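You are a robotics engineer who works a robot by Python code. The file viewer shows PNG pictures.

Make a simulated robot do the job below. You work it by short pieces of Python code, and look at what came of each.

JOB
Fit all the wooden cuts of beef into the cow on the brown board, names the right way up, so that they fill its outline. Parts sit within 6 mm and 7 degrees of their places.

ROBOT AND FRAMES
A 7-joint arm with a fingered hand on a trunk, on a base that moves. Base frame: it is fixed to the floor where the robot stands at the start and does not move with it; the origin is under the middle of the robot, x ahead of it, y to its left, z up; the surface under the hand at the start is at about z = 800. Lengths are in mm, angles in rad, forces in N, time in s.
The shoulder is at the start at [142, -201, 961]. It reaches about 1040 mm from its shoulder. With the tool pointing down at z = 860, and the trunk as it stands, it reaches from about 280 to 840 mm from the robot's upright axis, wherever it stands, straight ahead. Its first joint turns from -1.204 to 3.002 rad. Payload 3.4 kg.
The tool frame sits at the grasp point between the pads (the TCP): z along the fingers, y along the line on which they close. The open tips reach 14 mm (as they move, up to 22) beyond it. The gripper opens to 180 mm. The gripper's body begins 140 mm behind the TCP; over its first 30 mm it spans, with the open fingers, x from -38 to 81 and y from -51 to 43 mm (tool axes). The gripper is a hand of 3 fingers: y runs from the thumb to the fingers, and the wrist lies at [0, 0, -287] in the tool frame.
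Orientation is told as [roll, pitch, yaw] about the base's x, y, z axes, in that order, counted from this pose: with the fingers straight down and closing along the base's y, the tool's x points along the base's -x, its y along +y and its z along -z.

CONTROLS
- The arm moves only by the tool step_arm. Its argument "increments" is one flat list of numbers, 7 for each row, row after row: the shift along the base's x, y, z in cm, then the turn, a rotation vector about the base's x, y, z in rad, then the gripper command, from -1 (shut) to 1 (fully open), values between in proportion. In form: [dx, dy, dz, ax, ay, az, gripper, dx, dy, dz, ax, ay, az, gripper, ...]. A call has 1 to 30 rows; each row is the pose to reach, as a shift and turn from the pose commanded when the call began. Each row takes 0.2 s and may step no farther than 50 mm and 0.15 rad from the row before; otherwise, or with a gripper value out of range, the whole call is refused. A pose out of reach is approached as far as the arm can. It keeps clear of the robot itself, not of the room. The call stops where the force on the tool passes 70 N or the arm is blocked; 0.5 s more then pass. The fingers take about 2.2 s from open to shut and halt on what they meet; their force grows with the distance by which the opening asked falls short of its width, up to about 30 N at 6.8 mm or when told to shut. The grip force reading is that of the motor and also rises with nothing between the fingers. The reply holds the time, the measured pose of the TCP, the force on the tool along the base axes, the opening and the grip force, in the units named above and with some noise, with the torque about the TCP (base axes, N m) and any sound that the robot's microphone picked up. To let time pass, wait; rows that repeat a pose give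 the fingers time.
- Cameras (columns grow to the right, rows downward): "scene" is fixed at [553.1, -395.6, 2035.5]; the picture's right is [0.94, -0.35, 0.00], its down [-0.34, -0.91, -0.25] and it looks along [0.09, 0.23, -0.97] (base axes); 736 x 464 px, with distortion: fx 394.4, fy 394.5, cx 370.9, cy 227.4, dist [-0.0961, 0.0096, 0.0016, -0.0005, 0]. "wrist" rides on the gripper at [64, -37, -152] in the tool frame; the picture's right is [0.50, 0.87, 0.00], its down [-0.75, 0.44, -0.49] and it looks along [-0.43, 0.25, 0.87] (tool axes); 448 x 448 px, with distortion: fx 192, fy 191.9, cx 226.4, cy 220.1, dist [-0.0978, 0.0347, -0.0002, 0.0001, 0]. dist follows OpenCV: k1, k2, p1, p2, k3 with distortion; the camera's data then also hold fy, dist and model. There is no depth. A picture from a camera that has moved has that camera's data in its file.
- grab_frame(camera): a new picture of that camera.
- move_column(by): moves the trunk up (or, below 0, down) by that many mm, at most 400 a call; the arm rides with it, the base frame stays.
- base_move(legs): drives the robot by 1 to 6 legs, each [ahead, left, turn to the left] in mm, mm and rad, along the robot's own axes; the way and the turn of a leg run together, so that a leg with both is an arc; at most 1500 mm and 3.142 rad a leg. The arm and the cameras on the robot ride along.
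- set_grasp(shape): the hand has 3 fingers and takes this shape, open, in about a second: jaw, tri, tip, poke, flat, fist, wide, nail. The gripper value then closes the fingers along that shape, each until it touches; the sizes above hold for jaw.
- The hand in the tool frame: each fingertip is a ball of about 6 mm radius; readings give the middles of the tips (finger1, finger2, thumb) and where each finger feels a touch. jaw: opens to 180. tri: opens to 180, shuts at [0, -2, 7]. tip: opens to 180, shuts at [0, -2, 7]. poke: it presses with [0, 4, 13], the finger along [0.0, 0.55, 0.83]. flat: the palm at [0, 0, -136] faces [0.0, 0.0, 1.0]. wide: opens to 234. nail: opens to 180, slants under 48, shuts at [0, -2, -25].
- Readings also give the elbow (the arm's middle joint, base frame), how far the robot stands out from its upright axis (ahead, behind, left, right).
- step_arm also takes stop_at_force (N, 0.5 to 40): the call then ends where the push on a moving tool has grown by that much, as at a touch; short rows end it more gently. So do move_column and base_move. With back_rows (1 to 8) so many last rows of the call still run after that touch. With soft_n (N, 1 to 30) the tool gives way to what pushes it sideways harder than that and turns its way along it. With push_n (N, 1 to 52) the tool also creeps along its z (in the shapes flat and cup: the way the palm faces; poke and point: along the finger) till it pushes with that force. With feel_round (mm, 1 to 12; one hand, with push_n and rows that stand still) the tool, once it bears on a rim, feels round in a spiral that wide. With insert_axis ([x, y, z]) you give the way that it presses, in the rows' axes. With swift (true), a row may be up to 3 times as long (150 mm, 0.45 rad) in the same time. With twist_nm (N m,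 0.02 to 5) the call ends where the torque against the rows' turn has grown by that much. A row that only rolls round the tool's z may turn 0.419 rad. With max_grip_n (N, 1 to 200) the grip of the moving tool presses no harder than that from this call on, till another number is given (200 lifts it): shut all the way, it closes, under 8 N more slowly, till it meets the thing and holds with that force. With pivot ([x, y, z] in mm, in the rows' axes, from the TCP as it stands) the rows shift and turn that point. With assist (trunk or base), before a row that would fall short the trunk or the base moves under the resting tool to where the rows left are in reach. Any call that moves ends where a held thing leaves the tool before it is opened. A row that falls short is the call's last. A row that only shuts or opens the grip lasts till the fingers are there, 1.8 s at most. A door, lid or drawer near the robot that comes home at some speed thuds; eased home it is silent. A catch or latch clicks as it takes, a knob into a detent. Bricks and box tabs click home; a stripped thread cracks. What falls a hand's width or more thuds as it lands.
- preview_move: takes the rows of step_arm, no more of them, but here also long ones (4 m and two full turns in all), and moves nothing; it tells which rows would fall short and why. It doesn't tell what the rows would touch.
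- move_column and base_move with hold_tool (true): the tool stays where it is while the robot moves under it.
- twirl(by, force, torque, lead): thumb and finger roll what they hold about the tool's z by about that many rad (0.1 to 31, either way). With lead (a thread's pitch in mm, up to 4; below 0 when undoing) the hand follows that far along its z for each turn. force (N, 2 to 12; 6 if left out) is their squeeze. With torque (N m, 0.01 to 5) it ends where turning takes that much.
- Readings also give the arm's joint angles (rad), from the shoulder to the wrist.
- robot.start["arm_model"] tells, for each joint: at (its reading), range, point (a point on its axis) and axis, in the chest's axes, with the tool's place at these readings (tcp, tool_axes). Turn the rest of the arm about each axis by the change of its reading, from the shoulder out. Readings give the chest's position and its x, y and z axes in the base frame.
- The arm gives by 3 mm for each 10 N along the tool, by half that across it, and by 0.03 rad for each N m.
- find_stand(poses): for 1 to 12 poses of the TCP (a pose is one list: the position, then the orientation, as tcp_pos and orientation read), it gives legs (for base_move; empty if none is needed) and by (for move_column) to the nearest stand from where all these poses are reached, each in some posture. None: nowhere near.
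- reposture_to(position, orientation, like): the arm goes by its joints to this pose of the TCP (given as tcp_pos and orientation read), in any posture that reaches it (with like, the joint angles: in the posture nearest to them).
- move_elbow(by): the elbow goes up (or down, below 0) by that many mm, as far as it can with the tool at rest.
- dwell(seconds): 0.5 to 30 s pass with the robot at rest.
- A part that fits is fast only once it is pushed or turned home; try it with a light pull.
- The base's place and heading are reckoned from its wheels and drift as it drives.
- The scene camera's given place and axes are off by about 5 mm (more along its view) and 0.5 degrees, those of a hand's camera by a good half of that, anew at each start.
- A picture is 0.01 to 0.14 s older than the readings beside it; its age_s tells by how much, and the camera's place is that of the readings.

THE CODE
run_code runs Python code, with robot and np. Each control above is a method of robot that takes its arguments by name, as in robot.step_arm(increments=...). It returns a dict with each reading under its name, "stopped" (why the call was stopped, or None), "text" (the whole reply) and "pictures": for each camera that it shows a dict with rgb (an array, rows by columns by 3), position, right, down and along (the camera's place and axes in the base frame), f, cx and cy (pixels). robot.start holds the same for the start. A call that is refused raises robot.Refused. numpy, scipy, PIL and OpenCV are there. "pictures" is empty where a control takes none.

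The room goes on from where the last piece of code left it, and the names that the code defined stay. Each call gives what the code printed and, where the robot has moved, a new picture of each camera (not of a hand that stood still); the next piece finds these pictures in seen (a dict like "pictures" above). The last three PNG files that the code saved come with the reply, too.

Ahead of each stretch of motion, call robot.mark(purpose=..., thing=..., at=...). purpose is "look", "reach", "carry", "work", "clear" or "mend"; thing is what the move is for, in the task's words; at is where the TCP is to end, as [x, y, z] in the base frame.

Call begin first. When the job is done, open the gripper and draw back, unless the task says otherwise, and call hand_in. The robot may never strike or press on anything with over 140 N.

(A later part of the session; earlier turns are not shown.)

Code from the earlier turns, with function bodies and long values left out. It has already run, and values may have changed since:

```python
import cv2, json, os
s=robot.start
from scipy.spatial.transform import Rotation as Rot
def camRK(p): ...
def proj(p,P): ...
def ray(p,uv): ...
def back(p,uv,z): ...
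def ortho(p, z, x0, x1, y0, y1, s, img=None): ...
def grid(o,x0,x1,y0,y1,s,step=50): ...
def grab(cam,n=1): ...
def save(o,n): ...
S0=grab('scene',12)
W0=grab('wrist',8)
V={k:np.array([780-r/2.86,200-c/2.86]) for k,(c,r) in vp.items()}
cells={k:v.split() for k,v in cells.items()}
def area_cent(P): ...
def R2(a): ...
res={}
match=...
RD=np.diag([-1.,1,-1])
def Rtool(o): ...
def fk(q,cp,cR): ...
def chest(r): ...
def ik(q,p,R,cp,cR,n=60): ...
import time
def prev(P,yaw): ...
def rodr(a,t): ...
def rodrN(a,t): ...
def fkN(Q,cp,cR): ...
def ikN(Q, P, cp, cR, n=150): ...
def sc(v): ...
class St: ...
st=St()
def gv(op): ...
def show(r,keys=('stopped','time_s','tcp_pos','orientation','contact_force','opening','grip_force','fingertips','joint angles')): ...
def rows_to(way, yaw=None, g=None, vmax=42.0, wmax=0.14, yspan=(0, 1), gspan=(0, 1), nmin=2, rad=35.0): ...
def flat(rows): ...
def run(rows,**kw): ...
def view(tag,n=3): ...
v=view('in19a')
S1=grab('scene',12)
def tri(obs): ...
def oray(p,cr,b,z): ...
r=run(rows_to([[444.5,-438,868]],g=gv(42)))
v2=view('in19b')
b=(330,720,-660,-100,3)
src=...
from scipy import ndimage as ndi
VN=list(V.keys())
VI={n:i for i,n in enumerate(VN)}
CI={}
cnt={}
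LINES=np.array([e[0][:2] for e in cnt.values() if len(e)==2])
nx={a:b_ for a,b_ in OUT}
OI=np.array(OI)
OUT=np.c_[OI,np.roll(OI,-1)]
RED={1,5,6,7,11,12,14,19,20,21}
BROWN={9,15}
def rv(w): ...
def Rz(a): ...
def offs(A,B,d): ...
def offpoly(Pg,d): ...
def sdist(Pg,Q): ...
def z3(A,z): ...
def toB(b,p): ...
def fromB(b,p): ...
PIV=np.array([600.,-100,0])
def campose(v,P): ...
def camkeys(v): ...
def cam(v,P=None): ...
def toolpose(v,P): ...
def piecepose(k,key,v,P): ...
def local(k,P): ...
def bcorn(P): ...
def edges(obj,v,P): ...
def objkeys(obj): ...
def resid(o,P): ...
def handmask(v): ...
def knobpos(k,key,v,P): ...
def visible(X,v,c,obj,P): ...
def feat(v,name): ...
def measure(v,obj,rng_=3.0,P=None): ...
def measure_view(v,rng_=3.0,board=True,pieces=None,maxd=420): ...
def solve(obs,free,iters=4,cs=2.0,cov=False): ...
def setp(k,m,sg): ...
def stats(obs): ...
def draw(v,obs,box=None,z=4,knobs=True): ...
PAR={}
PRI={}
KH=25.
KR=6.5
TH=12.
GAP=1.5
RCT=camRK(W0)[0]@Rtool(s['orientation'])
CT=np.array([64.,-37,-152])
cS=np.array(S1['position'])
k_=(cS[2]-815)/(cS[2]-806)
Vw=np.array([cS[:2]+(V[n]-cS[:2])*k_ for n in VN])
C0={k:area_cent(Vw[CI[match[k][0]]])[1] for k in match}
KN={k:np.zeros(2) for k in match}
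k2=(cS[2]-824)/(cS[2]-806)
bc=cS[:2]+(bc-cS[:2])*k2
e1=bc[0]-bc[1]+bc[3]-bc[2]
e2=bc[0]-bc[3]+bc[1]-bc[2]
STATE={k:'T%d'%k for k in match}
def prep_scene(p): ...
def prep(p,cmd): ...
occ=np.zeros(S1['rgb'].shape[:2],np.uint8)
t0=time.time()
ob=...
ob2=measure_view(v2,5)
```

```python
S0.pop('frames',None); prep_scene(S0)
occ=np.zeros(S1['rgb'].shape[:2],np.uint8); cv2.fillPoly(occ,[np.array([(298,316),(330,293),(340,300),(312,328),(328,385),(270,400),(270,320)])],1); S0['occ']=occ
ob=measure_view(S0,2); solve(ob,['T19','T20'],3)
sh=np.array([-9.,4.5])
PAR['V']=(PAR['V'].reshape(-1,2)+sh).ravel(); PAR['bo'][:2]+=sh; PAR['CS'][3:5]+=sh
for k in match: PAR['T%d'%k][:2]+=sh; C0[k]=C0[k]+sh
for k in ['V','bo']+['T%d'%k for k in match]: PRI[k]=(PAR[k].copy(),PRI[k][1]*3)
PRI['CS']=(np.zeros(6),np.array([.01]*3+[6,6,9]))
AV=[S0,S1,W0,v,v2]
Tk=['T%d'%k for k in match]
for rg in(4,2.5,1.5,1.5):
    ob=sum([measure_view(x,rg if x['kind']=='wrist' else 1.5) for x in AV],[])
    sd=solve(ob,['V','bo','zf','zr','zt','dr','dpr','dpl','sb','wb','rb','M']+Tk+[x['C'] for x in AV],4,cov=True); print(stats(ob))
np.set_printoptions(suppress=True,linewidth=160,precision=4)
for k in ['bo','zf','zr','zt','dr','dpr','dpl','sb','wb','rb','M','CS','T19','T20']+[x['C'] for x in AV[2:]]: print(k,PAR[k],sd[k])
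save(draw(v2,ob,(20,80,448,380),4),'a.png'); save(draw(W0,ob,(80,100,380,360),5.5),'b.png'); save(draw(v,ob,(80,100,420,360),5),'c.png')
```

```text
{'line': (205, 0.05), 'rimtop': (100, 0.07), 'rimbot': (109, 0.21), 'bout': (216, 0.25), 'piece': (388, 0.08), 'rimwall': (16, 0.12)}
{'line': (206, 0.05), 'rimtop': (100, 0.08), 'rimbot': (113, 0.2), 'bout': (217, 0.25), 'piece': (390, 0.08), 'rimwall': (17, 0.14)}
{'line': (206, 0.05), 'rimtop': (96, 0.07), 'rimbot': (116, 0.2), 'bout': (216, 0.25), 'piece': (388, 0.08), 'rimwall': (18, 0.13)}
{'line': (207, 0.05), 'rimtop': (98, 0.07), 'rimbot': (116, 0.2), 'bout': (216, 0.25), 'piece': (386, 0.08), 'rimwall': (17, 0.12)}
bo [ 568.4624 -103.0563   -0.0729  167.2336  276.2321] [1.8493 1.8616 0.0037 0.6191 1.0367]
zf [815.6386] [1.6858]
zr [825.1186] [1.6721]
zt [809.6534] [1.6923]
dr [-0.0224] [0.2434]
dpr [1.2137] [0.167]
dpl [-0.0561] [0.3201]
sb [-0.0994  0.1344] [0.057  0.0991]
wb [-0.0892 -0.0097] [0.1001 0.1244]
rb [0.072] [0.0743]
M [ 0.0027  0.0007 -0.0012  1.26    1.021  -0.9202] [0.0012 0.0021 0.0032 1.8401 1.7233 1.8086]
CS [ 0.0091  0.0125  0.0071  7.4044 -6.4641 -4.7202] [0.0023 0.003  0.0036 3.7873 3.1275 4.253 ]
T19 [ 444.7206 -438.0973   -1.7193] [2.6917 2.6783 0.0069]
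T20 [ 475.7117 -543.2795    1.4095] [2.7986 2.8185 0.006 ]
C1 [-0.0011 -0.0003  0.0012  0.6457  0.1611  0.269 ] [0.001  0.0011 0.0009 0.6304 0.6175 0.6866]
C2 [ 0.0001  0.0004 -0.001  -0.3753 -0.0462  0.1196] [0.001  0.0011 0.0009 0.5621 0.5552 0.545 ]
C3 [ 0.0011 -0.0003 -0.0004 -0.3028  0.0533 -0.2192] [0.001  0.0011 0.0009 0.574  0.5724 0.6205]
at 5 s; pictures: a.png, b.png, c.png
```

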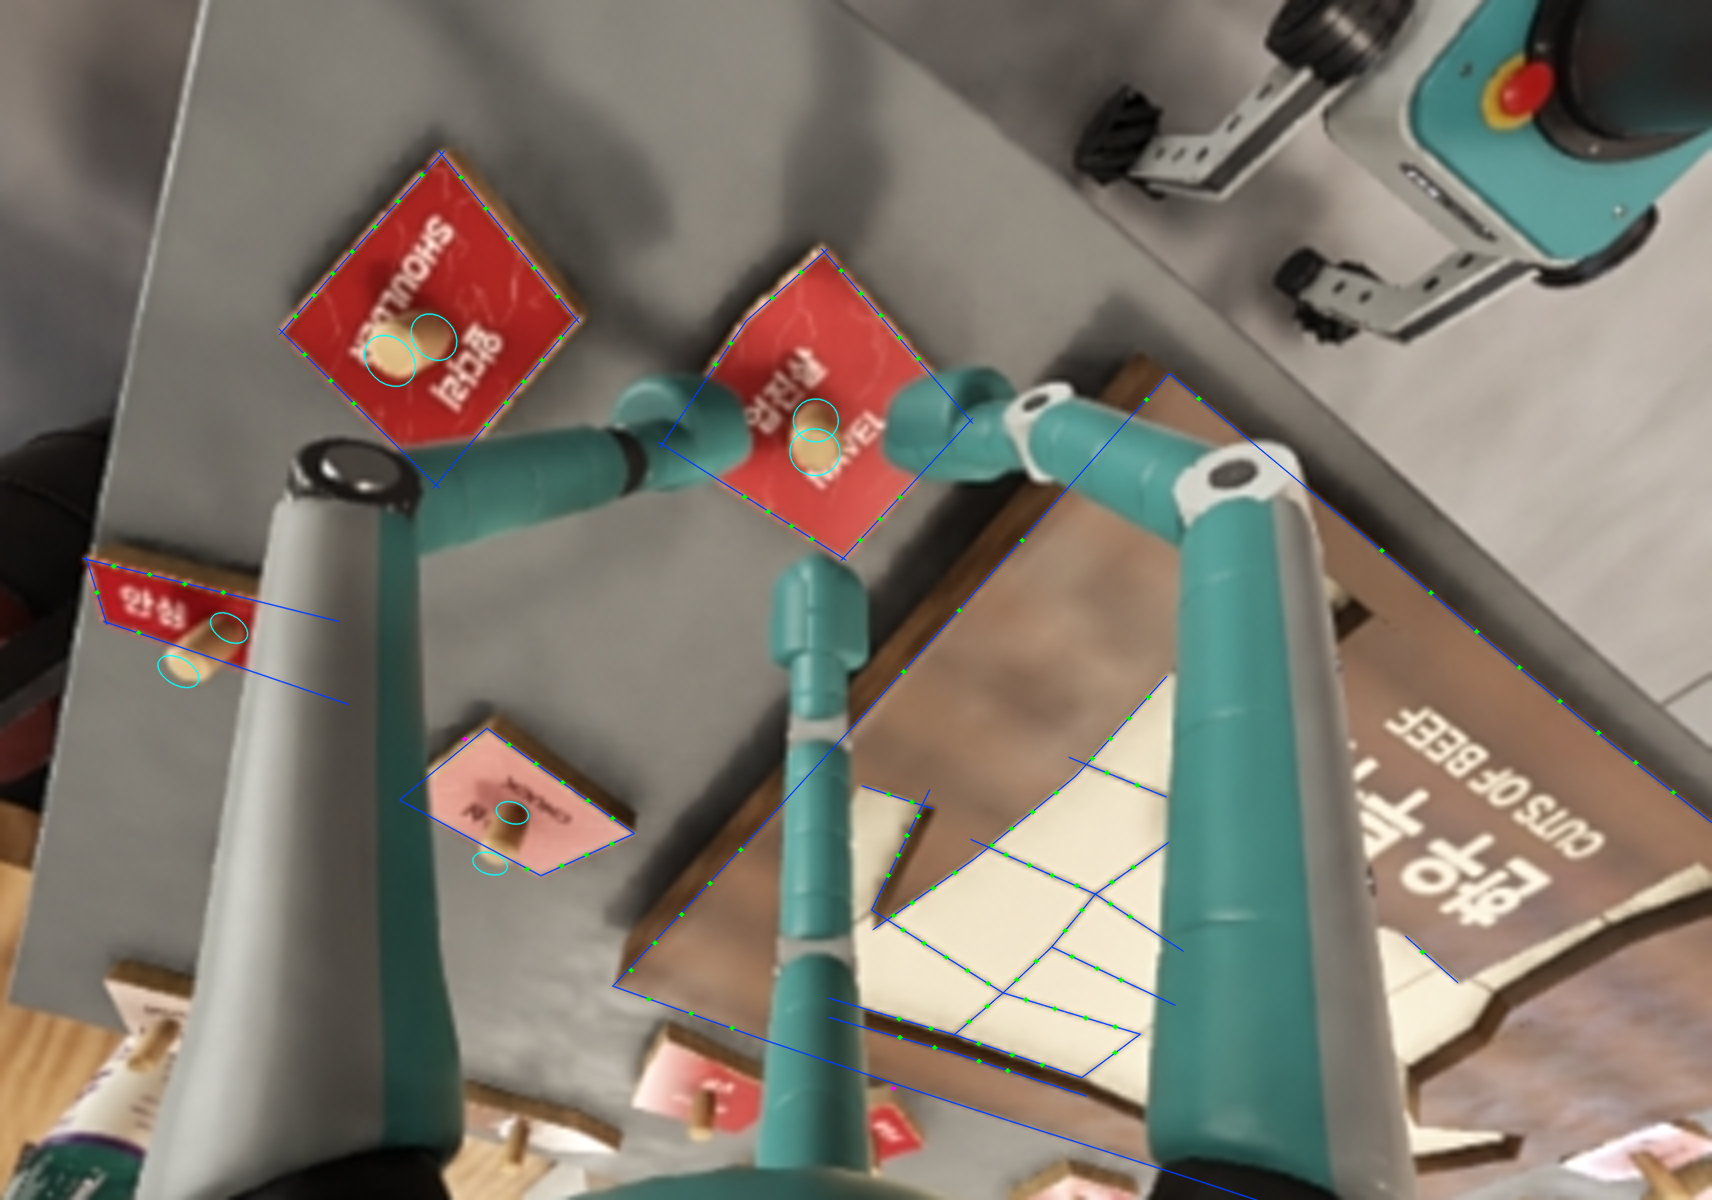

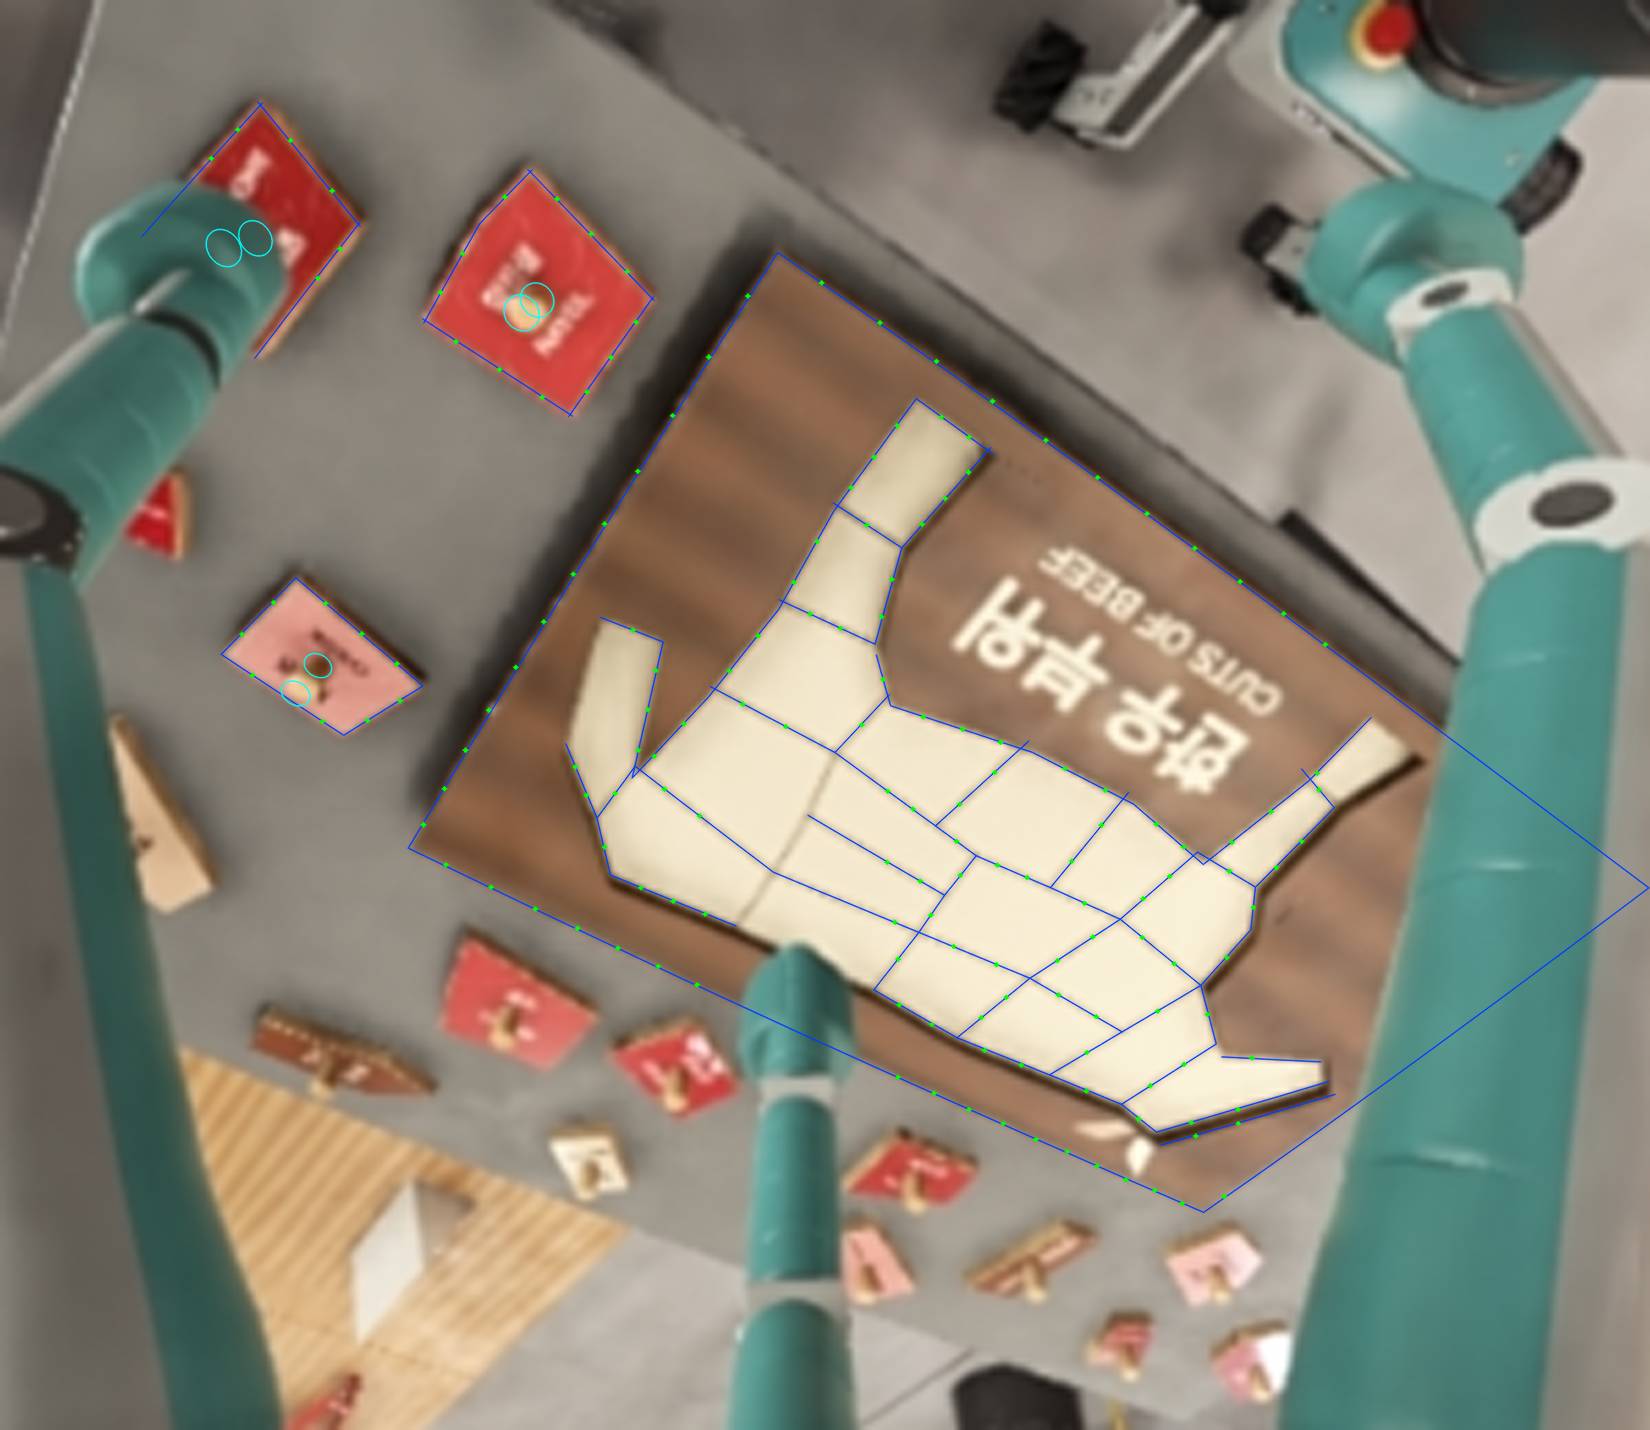

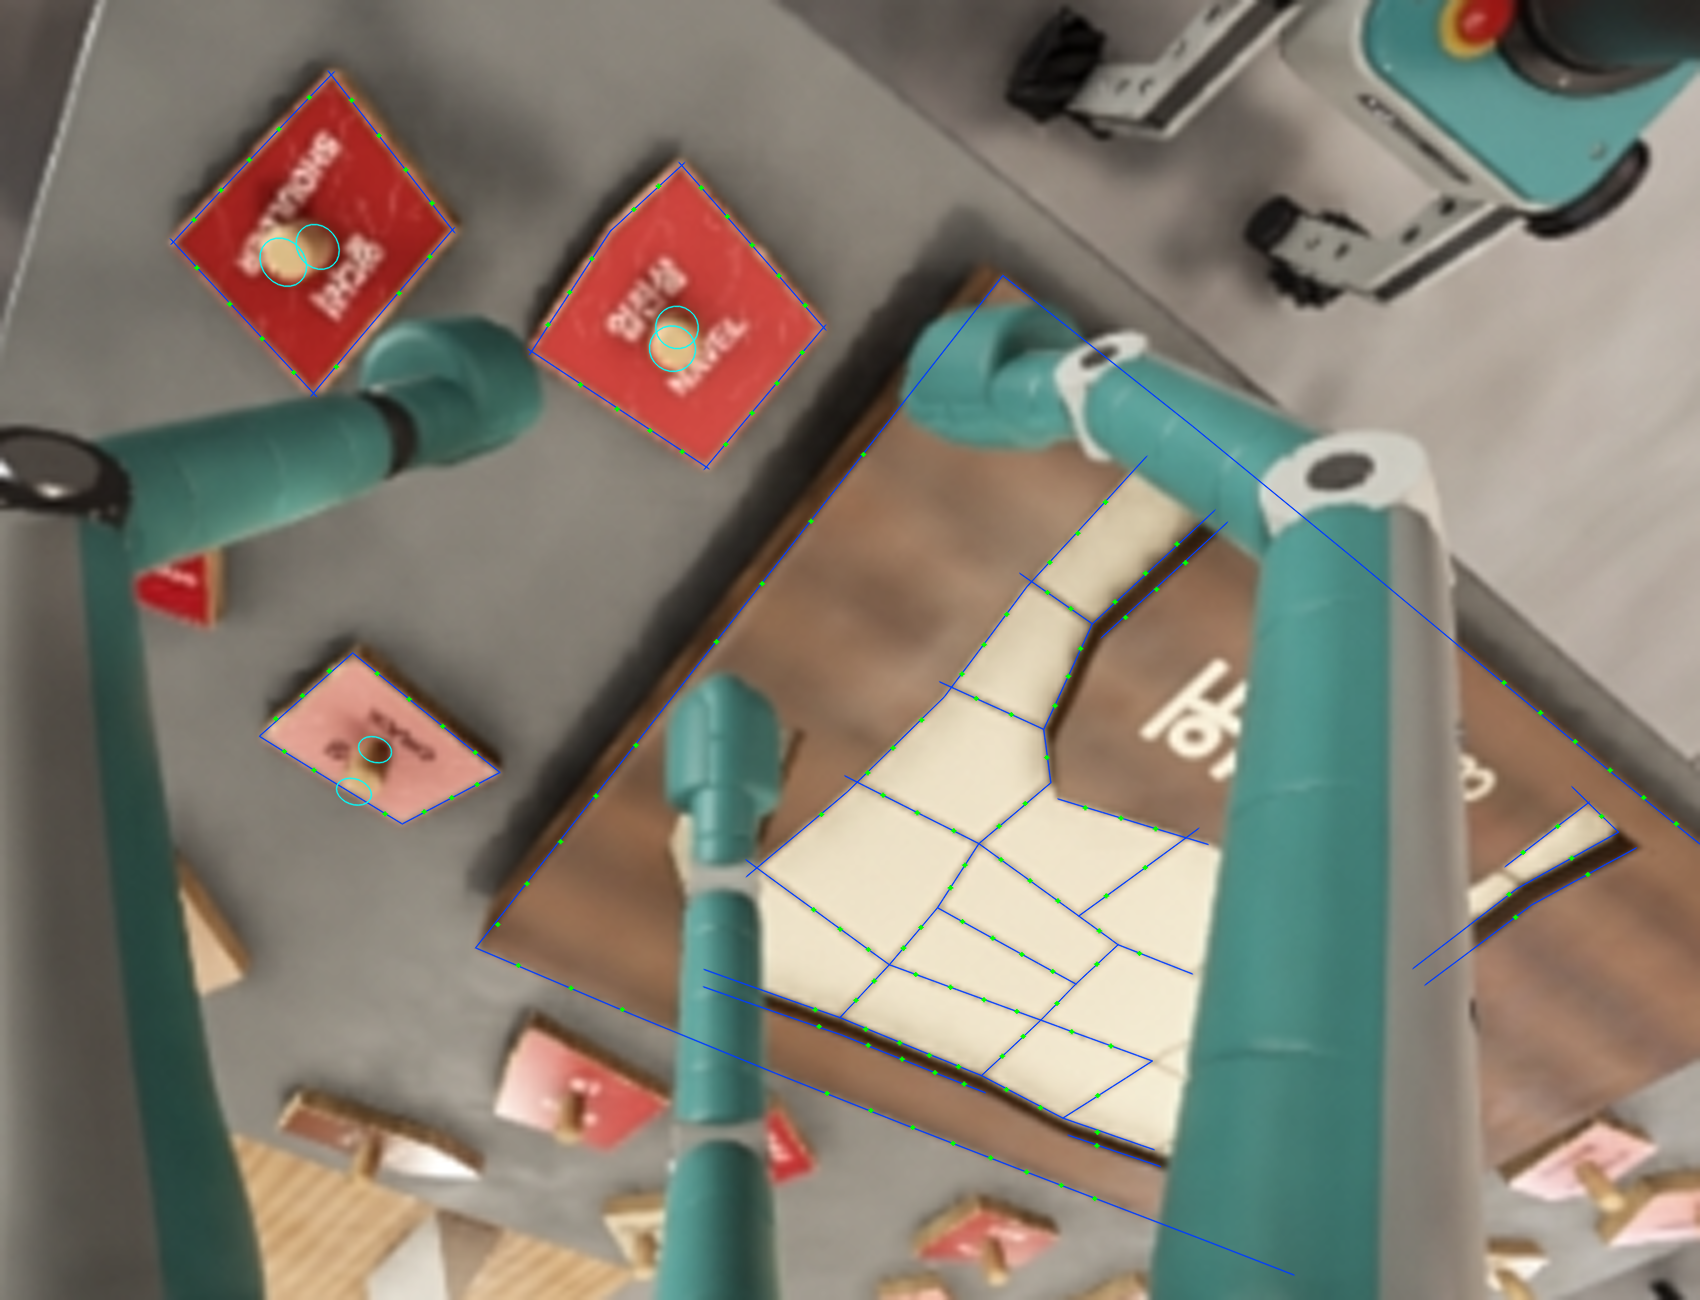

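```python
Rt,t=toolpose(v2,PAR); print(t,Rot.from_matrix(Rt).as_rotvec(),st.p)
# finger outline in its own plane
q=cam(v2); Rtl=Rt@RD
for nm,uv,nrm in [('tip in',(241,188),0),('tip top',(258,172),0),('tip out',(271,176),0),('dist joint',(279,180),0),('mid joint',(328,198),0)]:
    c,d=ray(q,uv); c=Rtl.T@(c-t); d=Rtl.T@d[0]; n=np.array([-0.5,0.866,0]); off_=-5
    X=c+d*((off_-c@n)/(d@n)); print(nm,round(np.hypot(*X[:2]),1),X.round(1))
d=PAR['T19'][:2]-t[:2]; print(d)
tgt=np.array([st.p[0]+d[0],st.p[1]+d[1],830.])
r=run(rows_to([tgt],g=gv(36),vmax=12),stop_at_force=6); show(r)
v3=prep(view('at19'),st.p)
ob=measure_view(v3,3); solve(ob,[v3['C']],3); ob=measure_view(v3,1.5); solve(ob,[v3['C']],3); print(stats(ob),toolpose(v3,PAR)[1],v3['tcps'])
save(draw(v3,ob,(130,130,320,290),8),'a.png')
```

```text
[ 443.5971 -436.3639  868.4625] [0.0016 0.002  0.0003] [ 444.5 -438.   868. ]
tip in 19.9 [19.2  5.3  9.1]
tip top 39.2 [36.2 15.1 26.1]
tip out 46.9 [42.9 19.   0.4]
dist joint 50.0 [ 45.6  20.5 -15. ]
mid joint 64.0 [ 57.7  27.5 -65.4]
[ 1.1235 -1.7335]
{'stopped': None, 'time_s': 6.7, 'tcp_pos': [444.4, -438.4, 832.6], 'orientation': [0.002, 0.001, -0.001], 'contact_force': [0.1, -0.6, 0.2], 'opening': 38.5, 'grip_force': 0.1, 'fingertips': [[20.6, 12.2, 7.1], [-21.0, 11.9, 7.1], [0.2, -24.8, 7.2]], 'joint angles': [0.871, 1.986, -0.298, 1.972, -1.162, 1.585, 1.824]}
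{'line': (16, 0.04), 'rimtop': (13, 0.12), 'rimbot': (7, 0.26), 'rimwall': (8, 1.03), 'bout': (16, 0.16), 'piece': (55, 0.1)} [ 445.1567 -438.7087  831.3691] [[ 446.7194 -437.7672  831.7822]
 [ 444.4    -438.4     832.6   ]
 [ 445.6235 -439.7335  830.    ]]
at 7 s; pictures: scene, wrist, a.png
```

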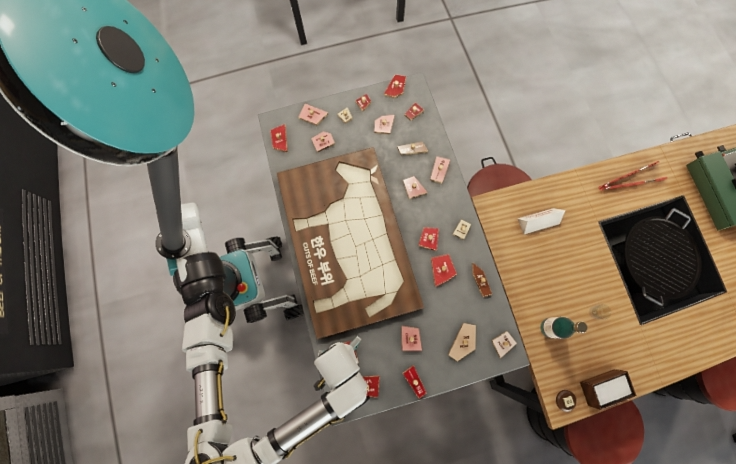

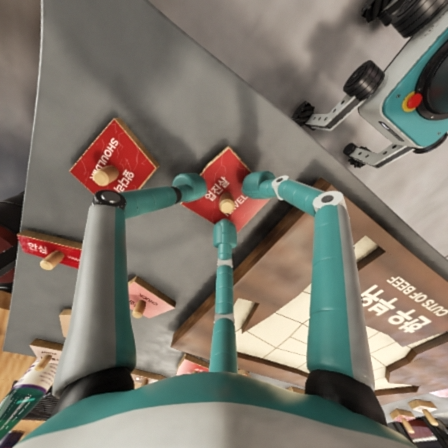

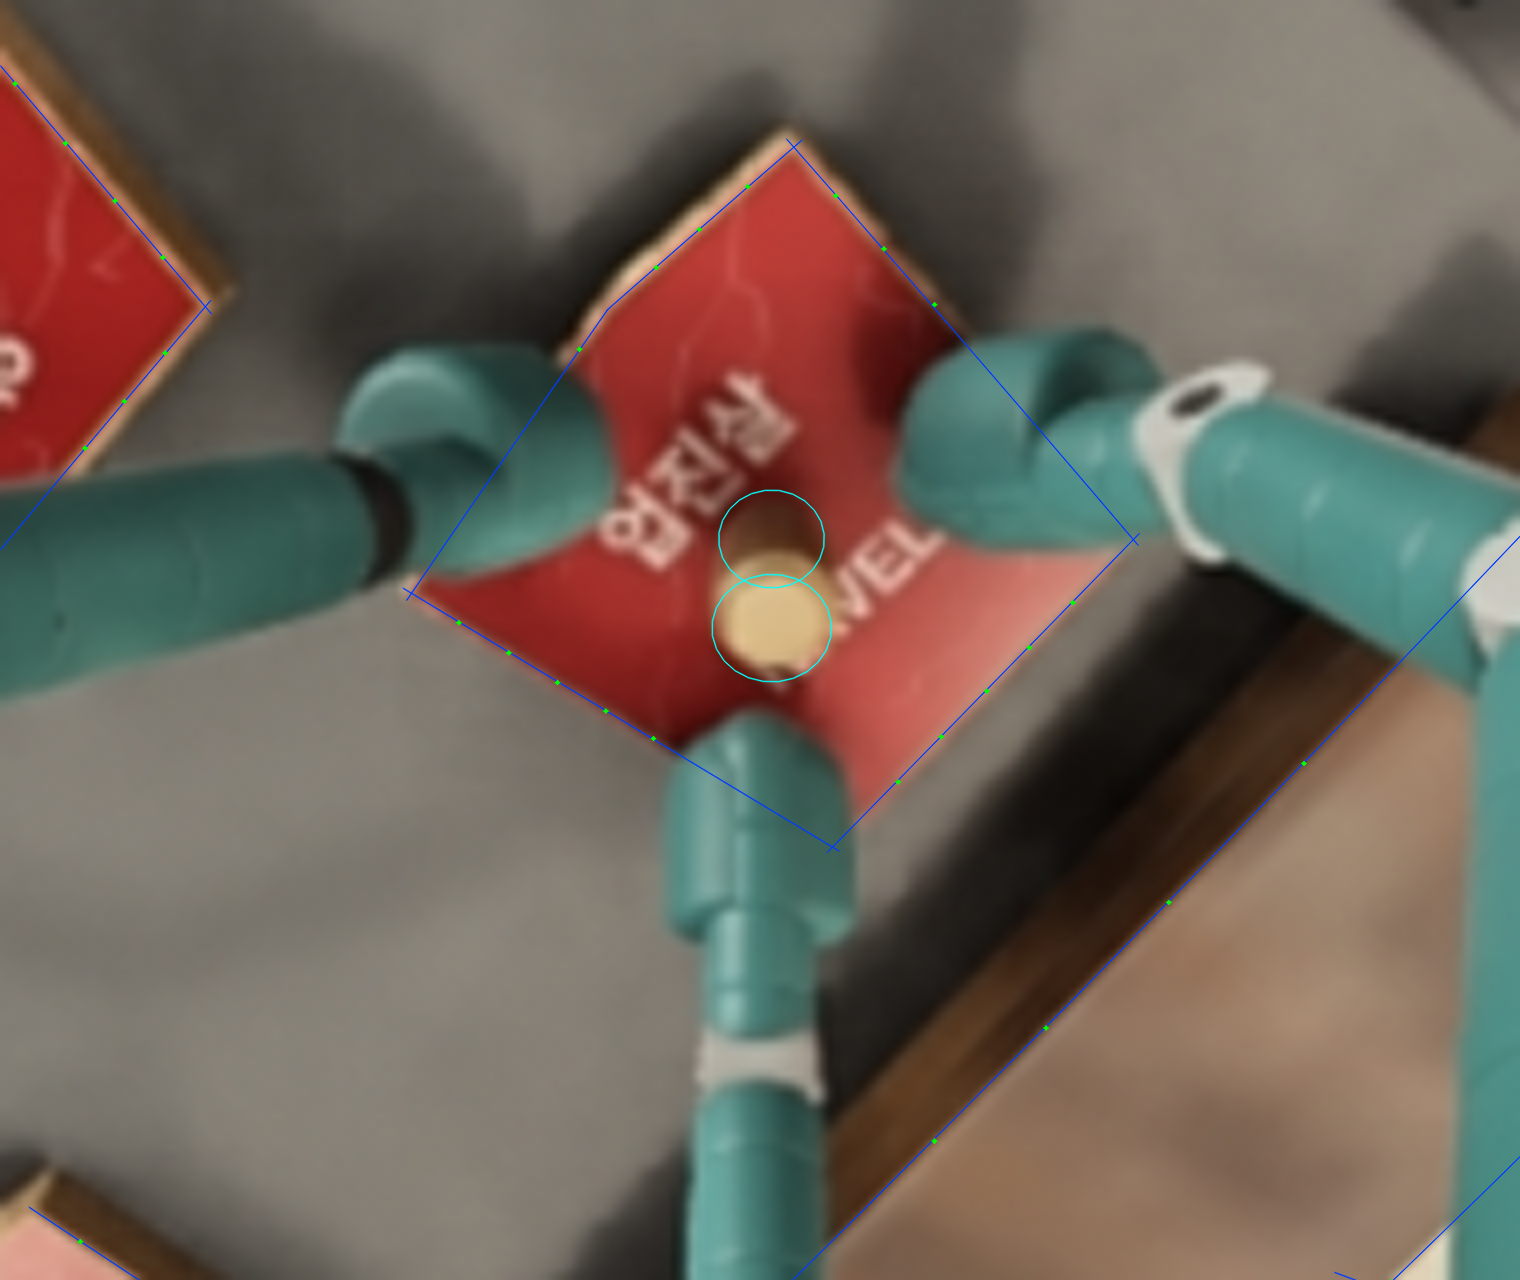

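```python
tgt=st.p+np.array([-0.9,1.4,-0.5])
r=run([(tgt,st.yaw,gv(26)),(tgt,st.yaw,-1.0)],max_grip_n=15); print(r['text'])
setp('F19a',[*PAR['T19'],PAR['zt'][0],0,0],[3,3,.1,.5,.02,.02]); STATE[19]='F19a'
v4=prep(view('grip19'),st.p)
for rg in(3,1.5):
    ob=measure_view(v4,rg); solve(ob,[v4['C'],'F19a'],3)
print(stats(ob),toolpose(v4,PAR)[1],v4['tcps'],PAR['F19a'],PAR['T19'])
save(draw(v4,ob,(130,130,320,290),8),'a.png')
```

```text
time_s: 8.5
tcp_pos: [444.0, -439.5, 831.1]
orientation: [0.002, 0.001, -0.001]
contact_force: [-0.3, -1.3, -0.2]
torque: [0.01, 0.0, -0.02]
opening: 12.8
grip_force: 15.2
shape: jaw
fingertips: [[7.9, 5.6, 6.8], [-8.8, 4.7, 6.5], [-0.4, -11.1, 5.8]]
touch: [[5.2, 3.5, 7.0], [-5.5, 2.9, 6.9], [0.4, -8.3, 6.3]]
joint angles: [0.873, 1.986, -0.302, 1.977, -1.164, 1.581, 1.826]
elbow: [103.6, -557.9, 1106.2]
joints allow a turn about the tool's z of: [1.571, -4.887]
trunk travel left (down, up): [-75.0, 467.0]
robot x, y, heading: [1.7, -4.2, 0.0]
stands out: [504.0, 255.0, 235.0, 640.0]
chest position: [127.3, -5.8, 968.0]
chest axes: [[0.9093, 0.0025, -0.416], [0.0, 1.0, 0.0059], [0.4161, -0.0054, 0.9093]]
{'line': (14, 0.05), 'rimtop': (13, 0.1), 'rimbot': (7, 0.11), 'rimwall': (7, 1.11), 'bout': (15, 0.18), 'piece': (55, 0.13)} [ 444.7546 -437.9591  830.1029] [[ 445.7511 -436.8446  831.5089]
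 [ 444.     -439.5     831.1   ]
 [ 444.7235 -438.3335  829.5   ]] [ 445.1457 -440.4036   -1.7553  809.9004   -0.0075   -0.0124] [ 444.7206 -438.0973   -1.7193]
at 9 s; pictures: scene, wrist, a.png
```

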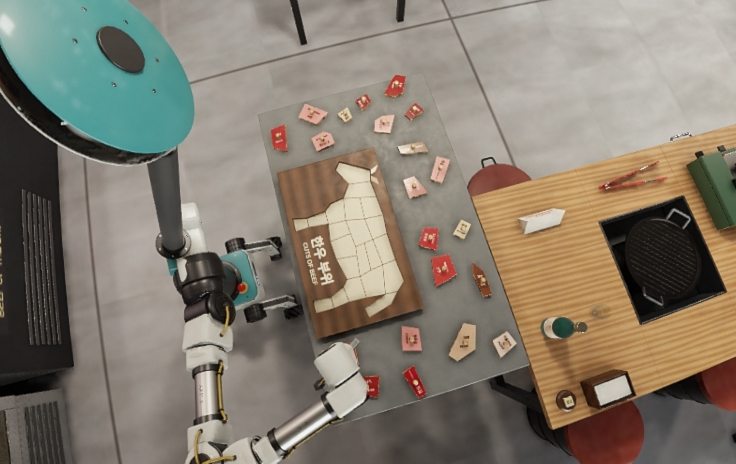

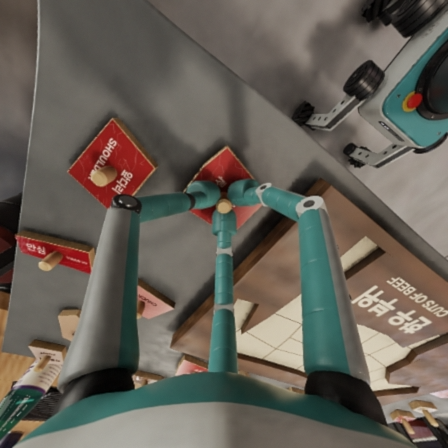

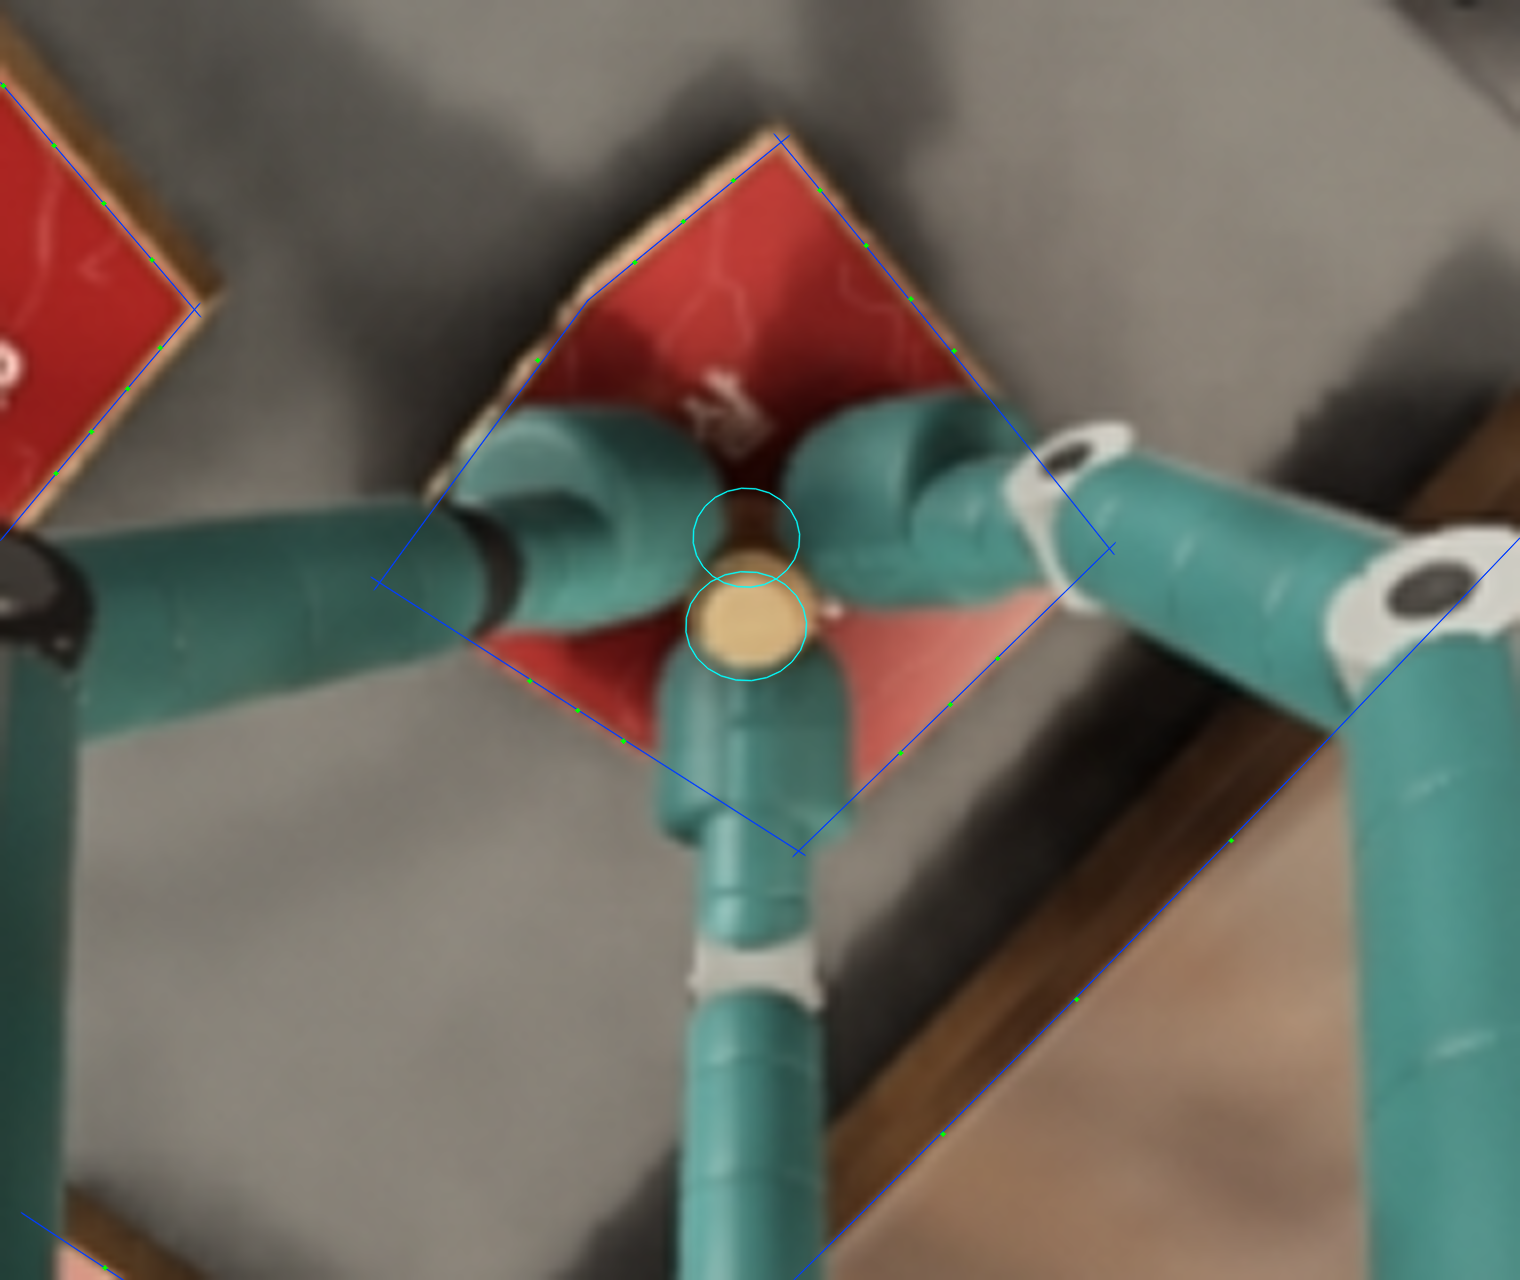

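```python
def wrap(a): return (a+np.pi)%(2*np.pi)-np.pi
def yawof(R): return np.arctan2(R[1,0]-R[0,1],R[0,0]+R[1,1])
def inhand_from(k,key,v):
    R,p=piecepose(k,key,v,PAR); Rt,t=toolpose(v,PAR); Rh=Rt.T@R; h=Rt.T@(p-t); a=yawof(Rh); w=Rot.from_matrix(Rh@Rz(-a)).as_rotvec()
    return np.array([h[0],h[1],a,h[2],w[0],w[1]])
H=inhand_from(19,'F19a',v4); print(H)
yaw1=-H[2]; tp=np.r_[C0[19]-R2(yaw1)@H[:2],870.]
rows=rows_to([[st.p[0],st.p[1],888],[tp[0],tp[1],888],tp],yaw=yaw1,yspan=(0.08,0.93))
print(len(rows),robot.preview_move(increments=flat(rows))['text'])
robot.mark(purpose='carry',thing='navel piece',at=[float(tp[0]),float(tp[1]),846.])
r=run(rows); show(r)
setp('H19a',H,[1,1,.03,.7,.02,.02]); STATE[19]='H19a'
v5=prep(view('over19'),st.p)
for rg in(5,3,1.5):
    ob=measure_view(v5,rg); solve(ob,[v5['C'],'H19a'],3)
print(stats(ob),toolpose(v5,PAR)[1],v5['tcps'],PAR['H19a'],PAR[v5['C']])
save(draw(v5,ob,(0,0,448,400),4),'a.png')
```

```text
[  0.4248  -2.4729  -1.755  -20.1983  -0.009   -0.014 ]
15 every row is in reach
fingertips at the last pose, as now bent (base frame): [[544.0, -138.0, 864.0], [541.0, -121.0, 864.0], [559.0, -127.0, 865.0]]
{'stopped': None, 'time_s': 12.3, 'tcp_pos': [545.8, -128.3, 870.4], 'orientation': [0.003, -0.005, 1.749], 'contact_force': [-0.2, 1.0, 0.1], 'opening': 12.4, 'grip_force': 15.0, 'fingertips': [[8.7, 4.8, 6.9], [-7.9, 5.7, 7.2], [-0.4, -11.1, 5.8]], 'joint angles': [-0.204, 2.466, 0.876, 1.862, -0.909, 1.396, 0.693]}
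{'line': (106, 0.1), 'rimtop': (11, 0.35), 'rimbot': (65, 0.47), 'rimwall': (43, 0.82), 'bout': (27, 0.72), 'piece': (13, 0.05)} [ 545.687  -129.3977  871.0235] [[ 548.4242 -127.241   870.887 ]
 [ 545.8    -128.3     870.4   ]
 [ 548.2764 -129.6289  870.    ]] [  0.6487  -2.6066  -1.7458 -20.4469  -0.0077  -0.0027] [-0.0026 -0.0036  0.0019 -2.2572 -0.517   0.9149]
at 12 s; pictures: scene, wrist, a.png
```

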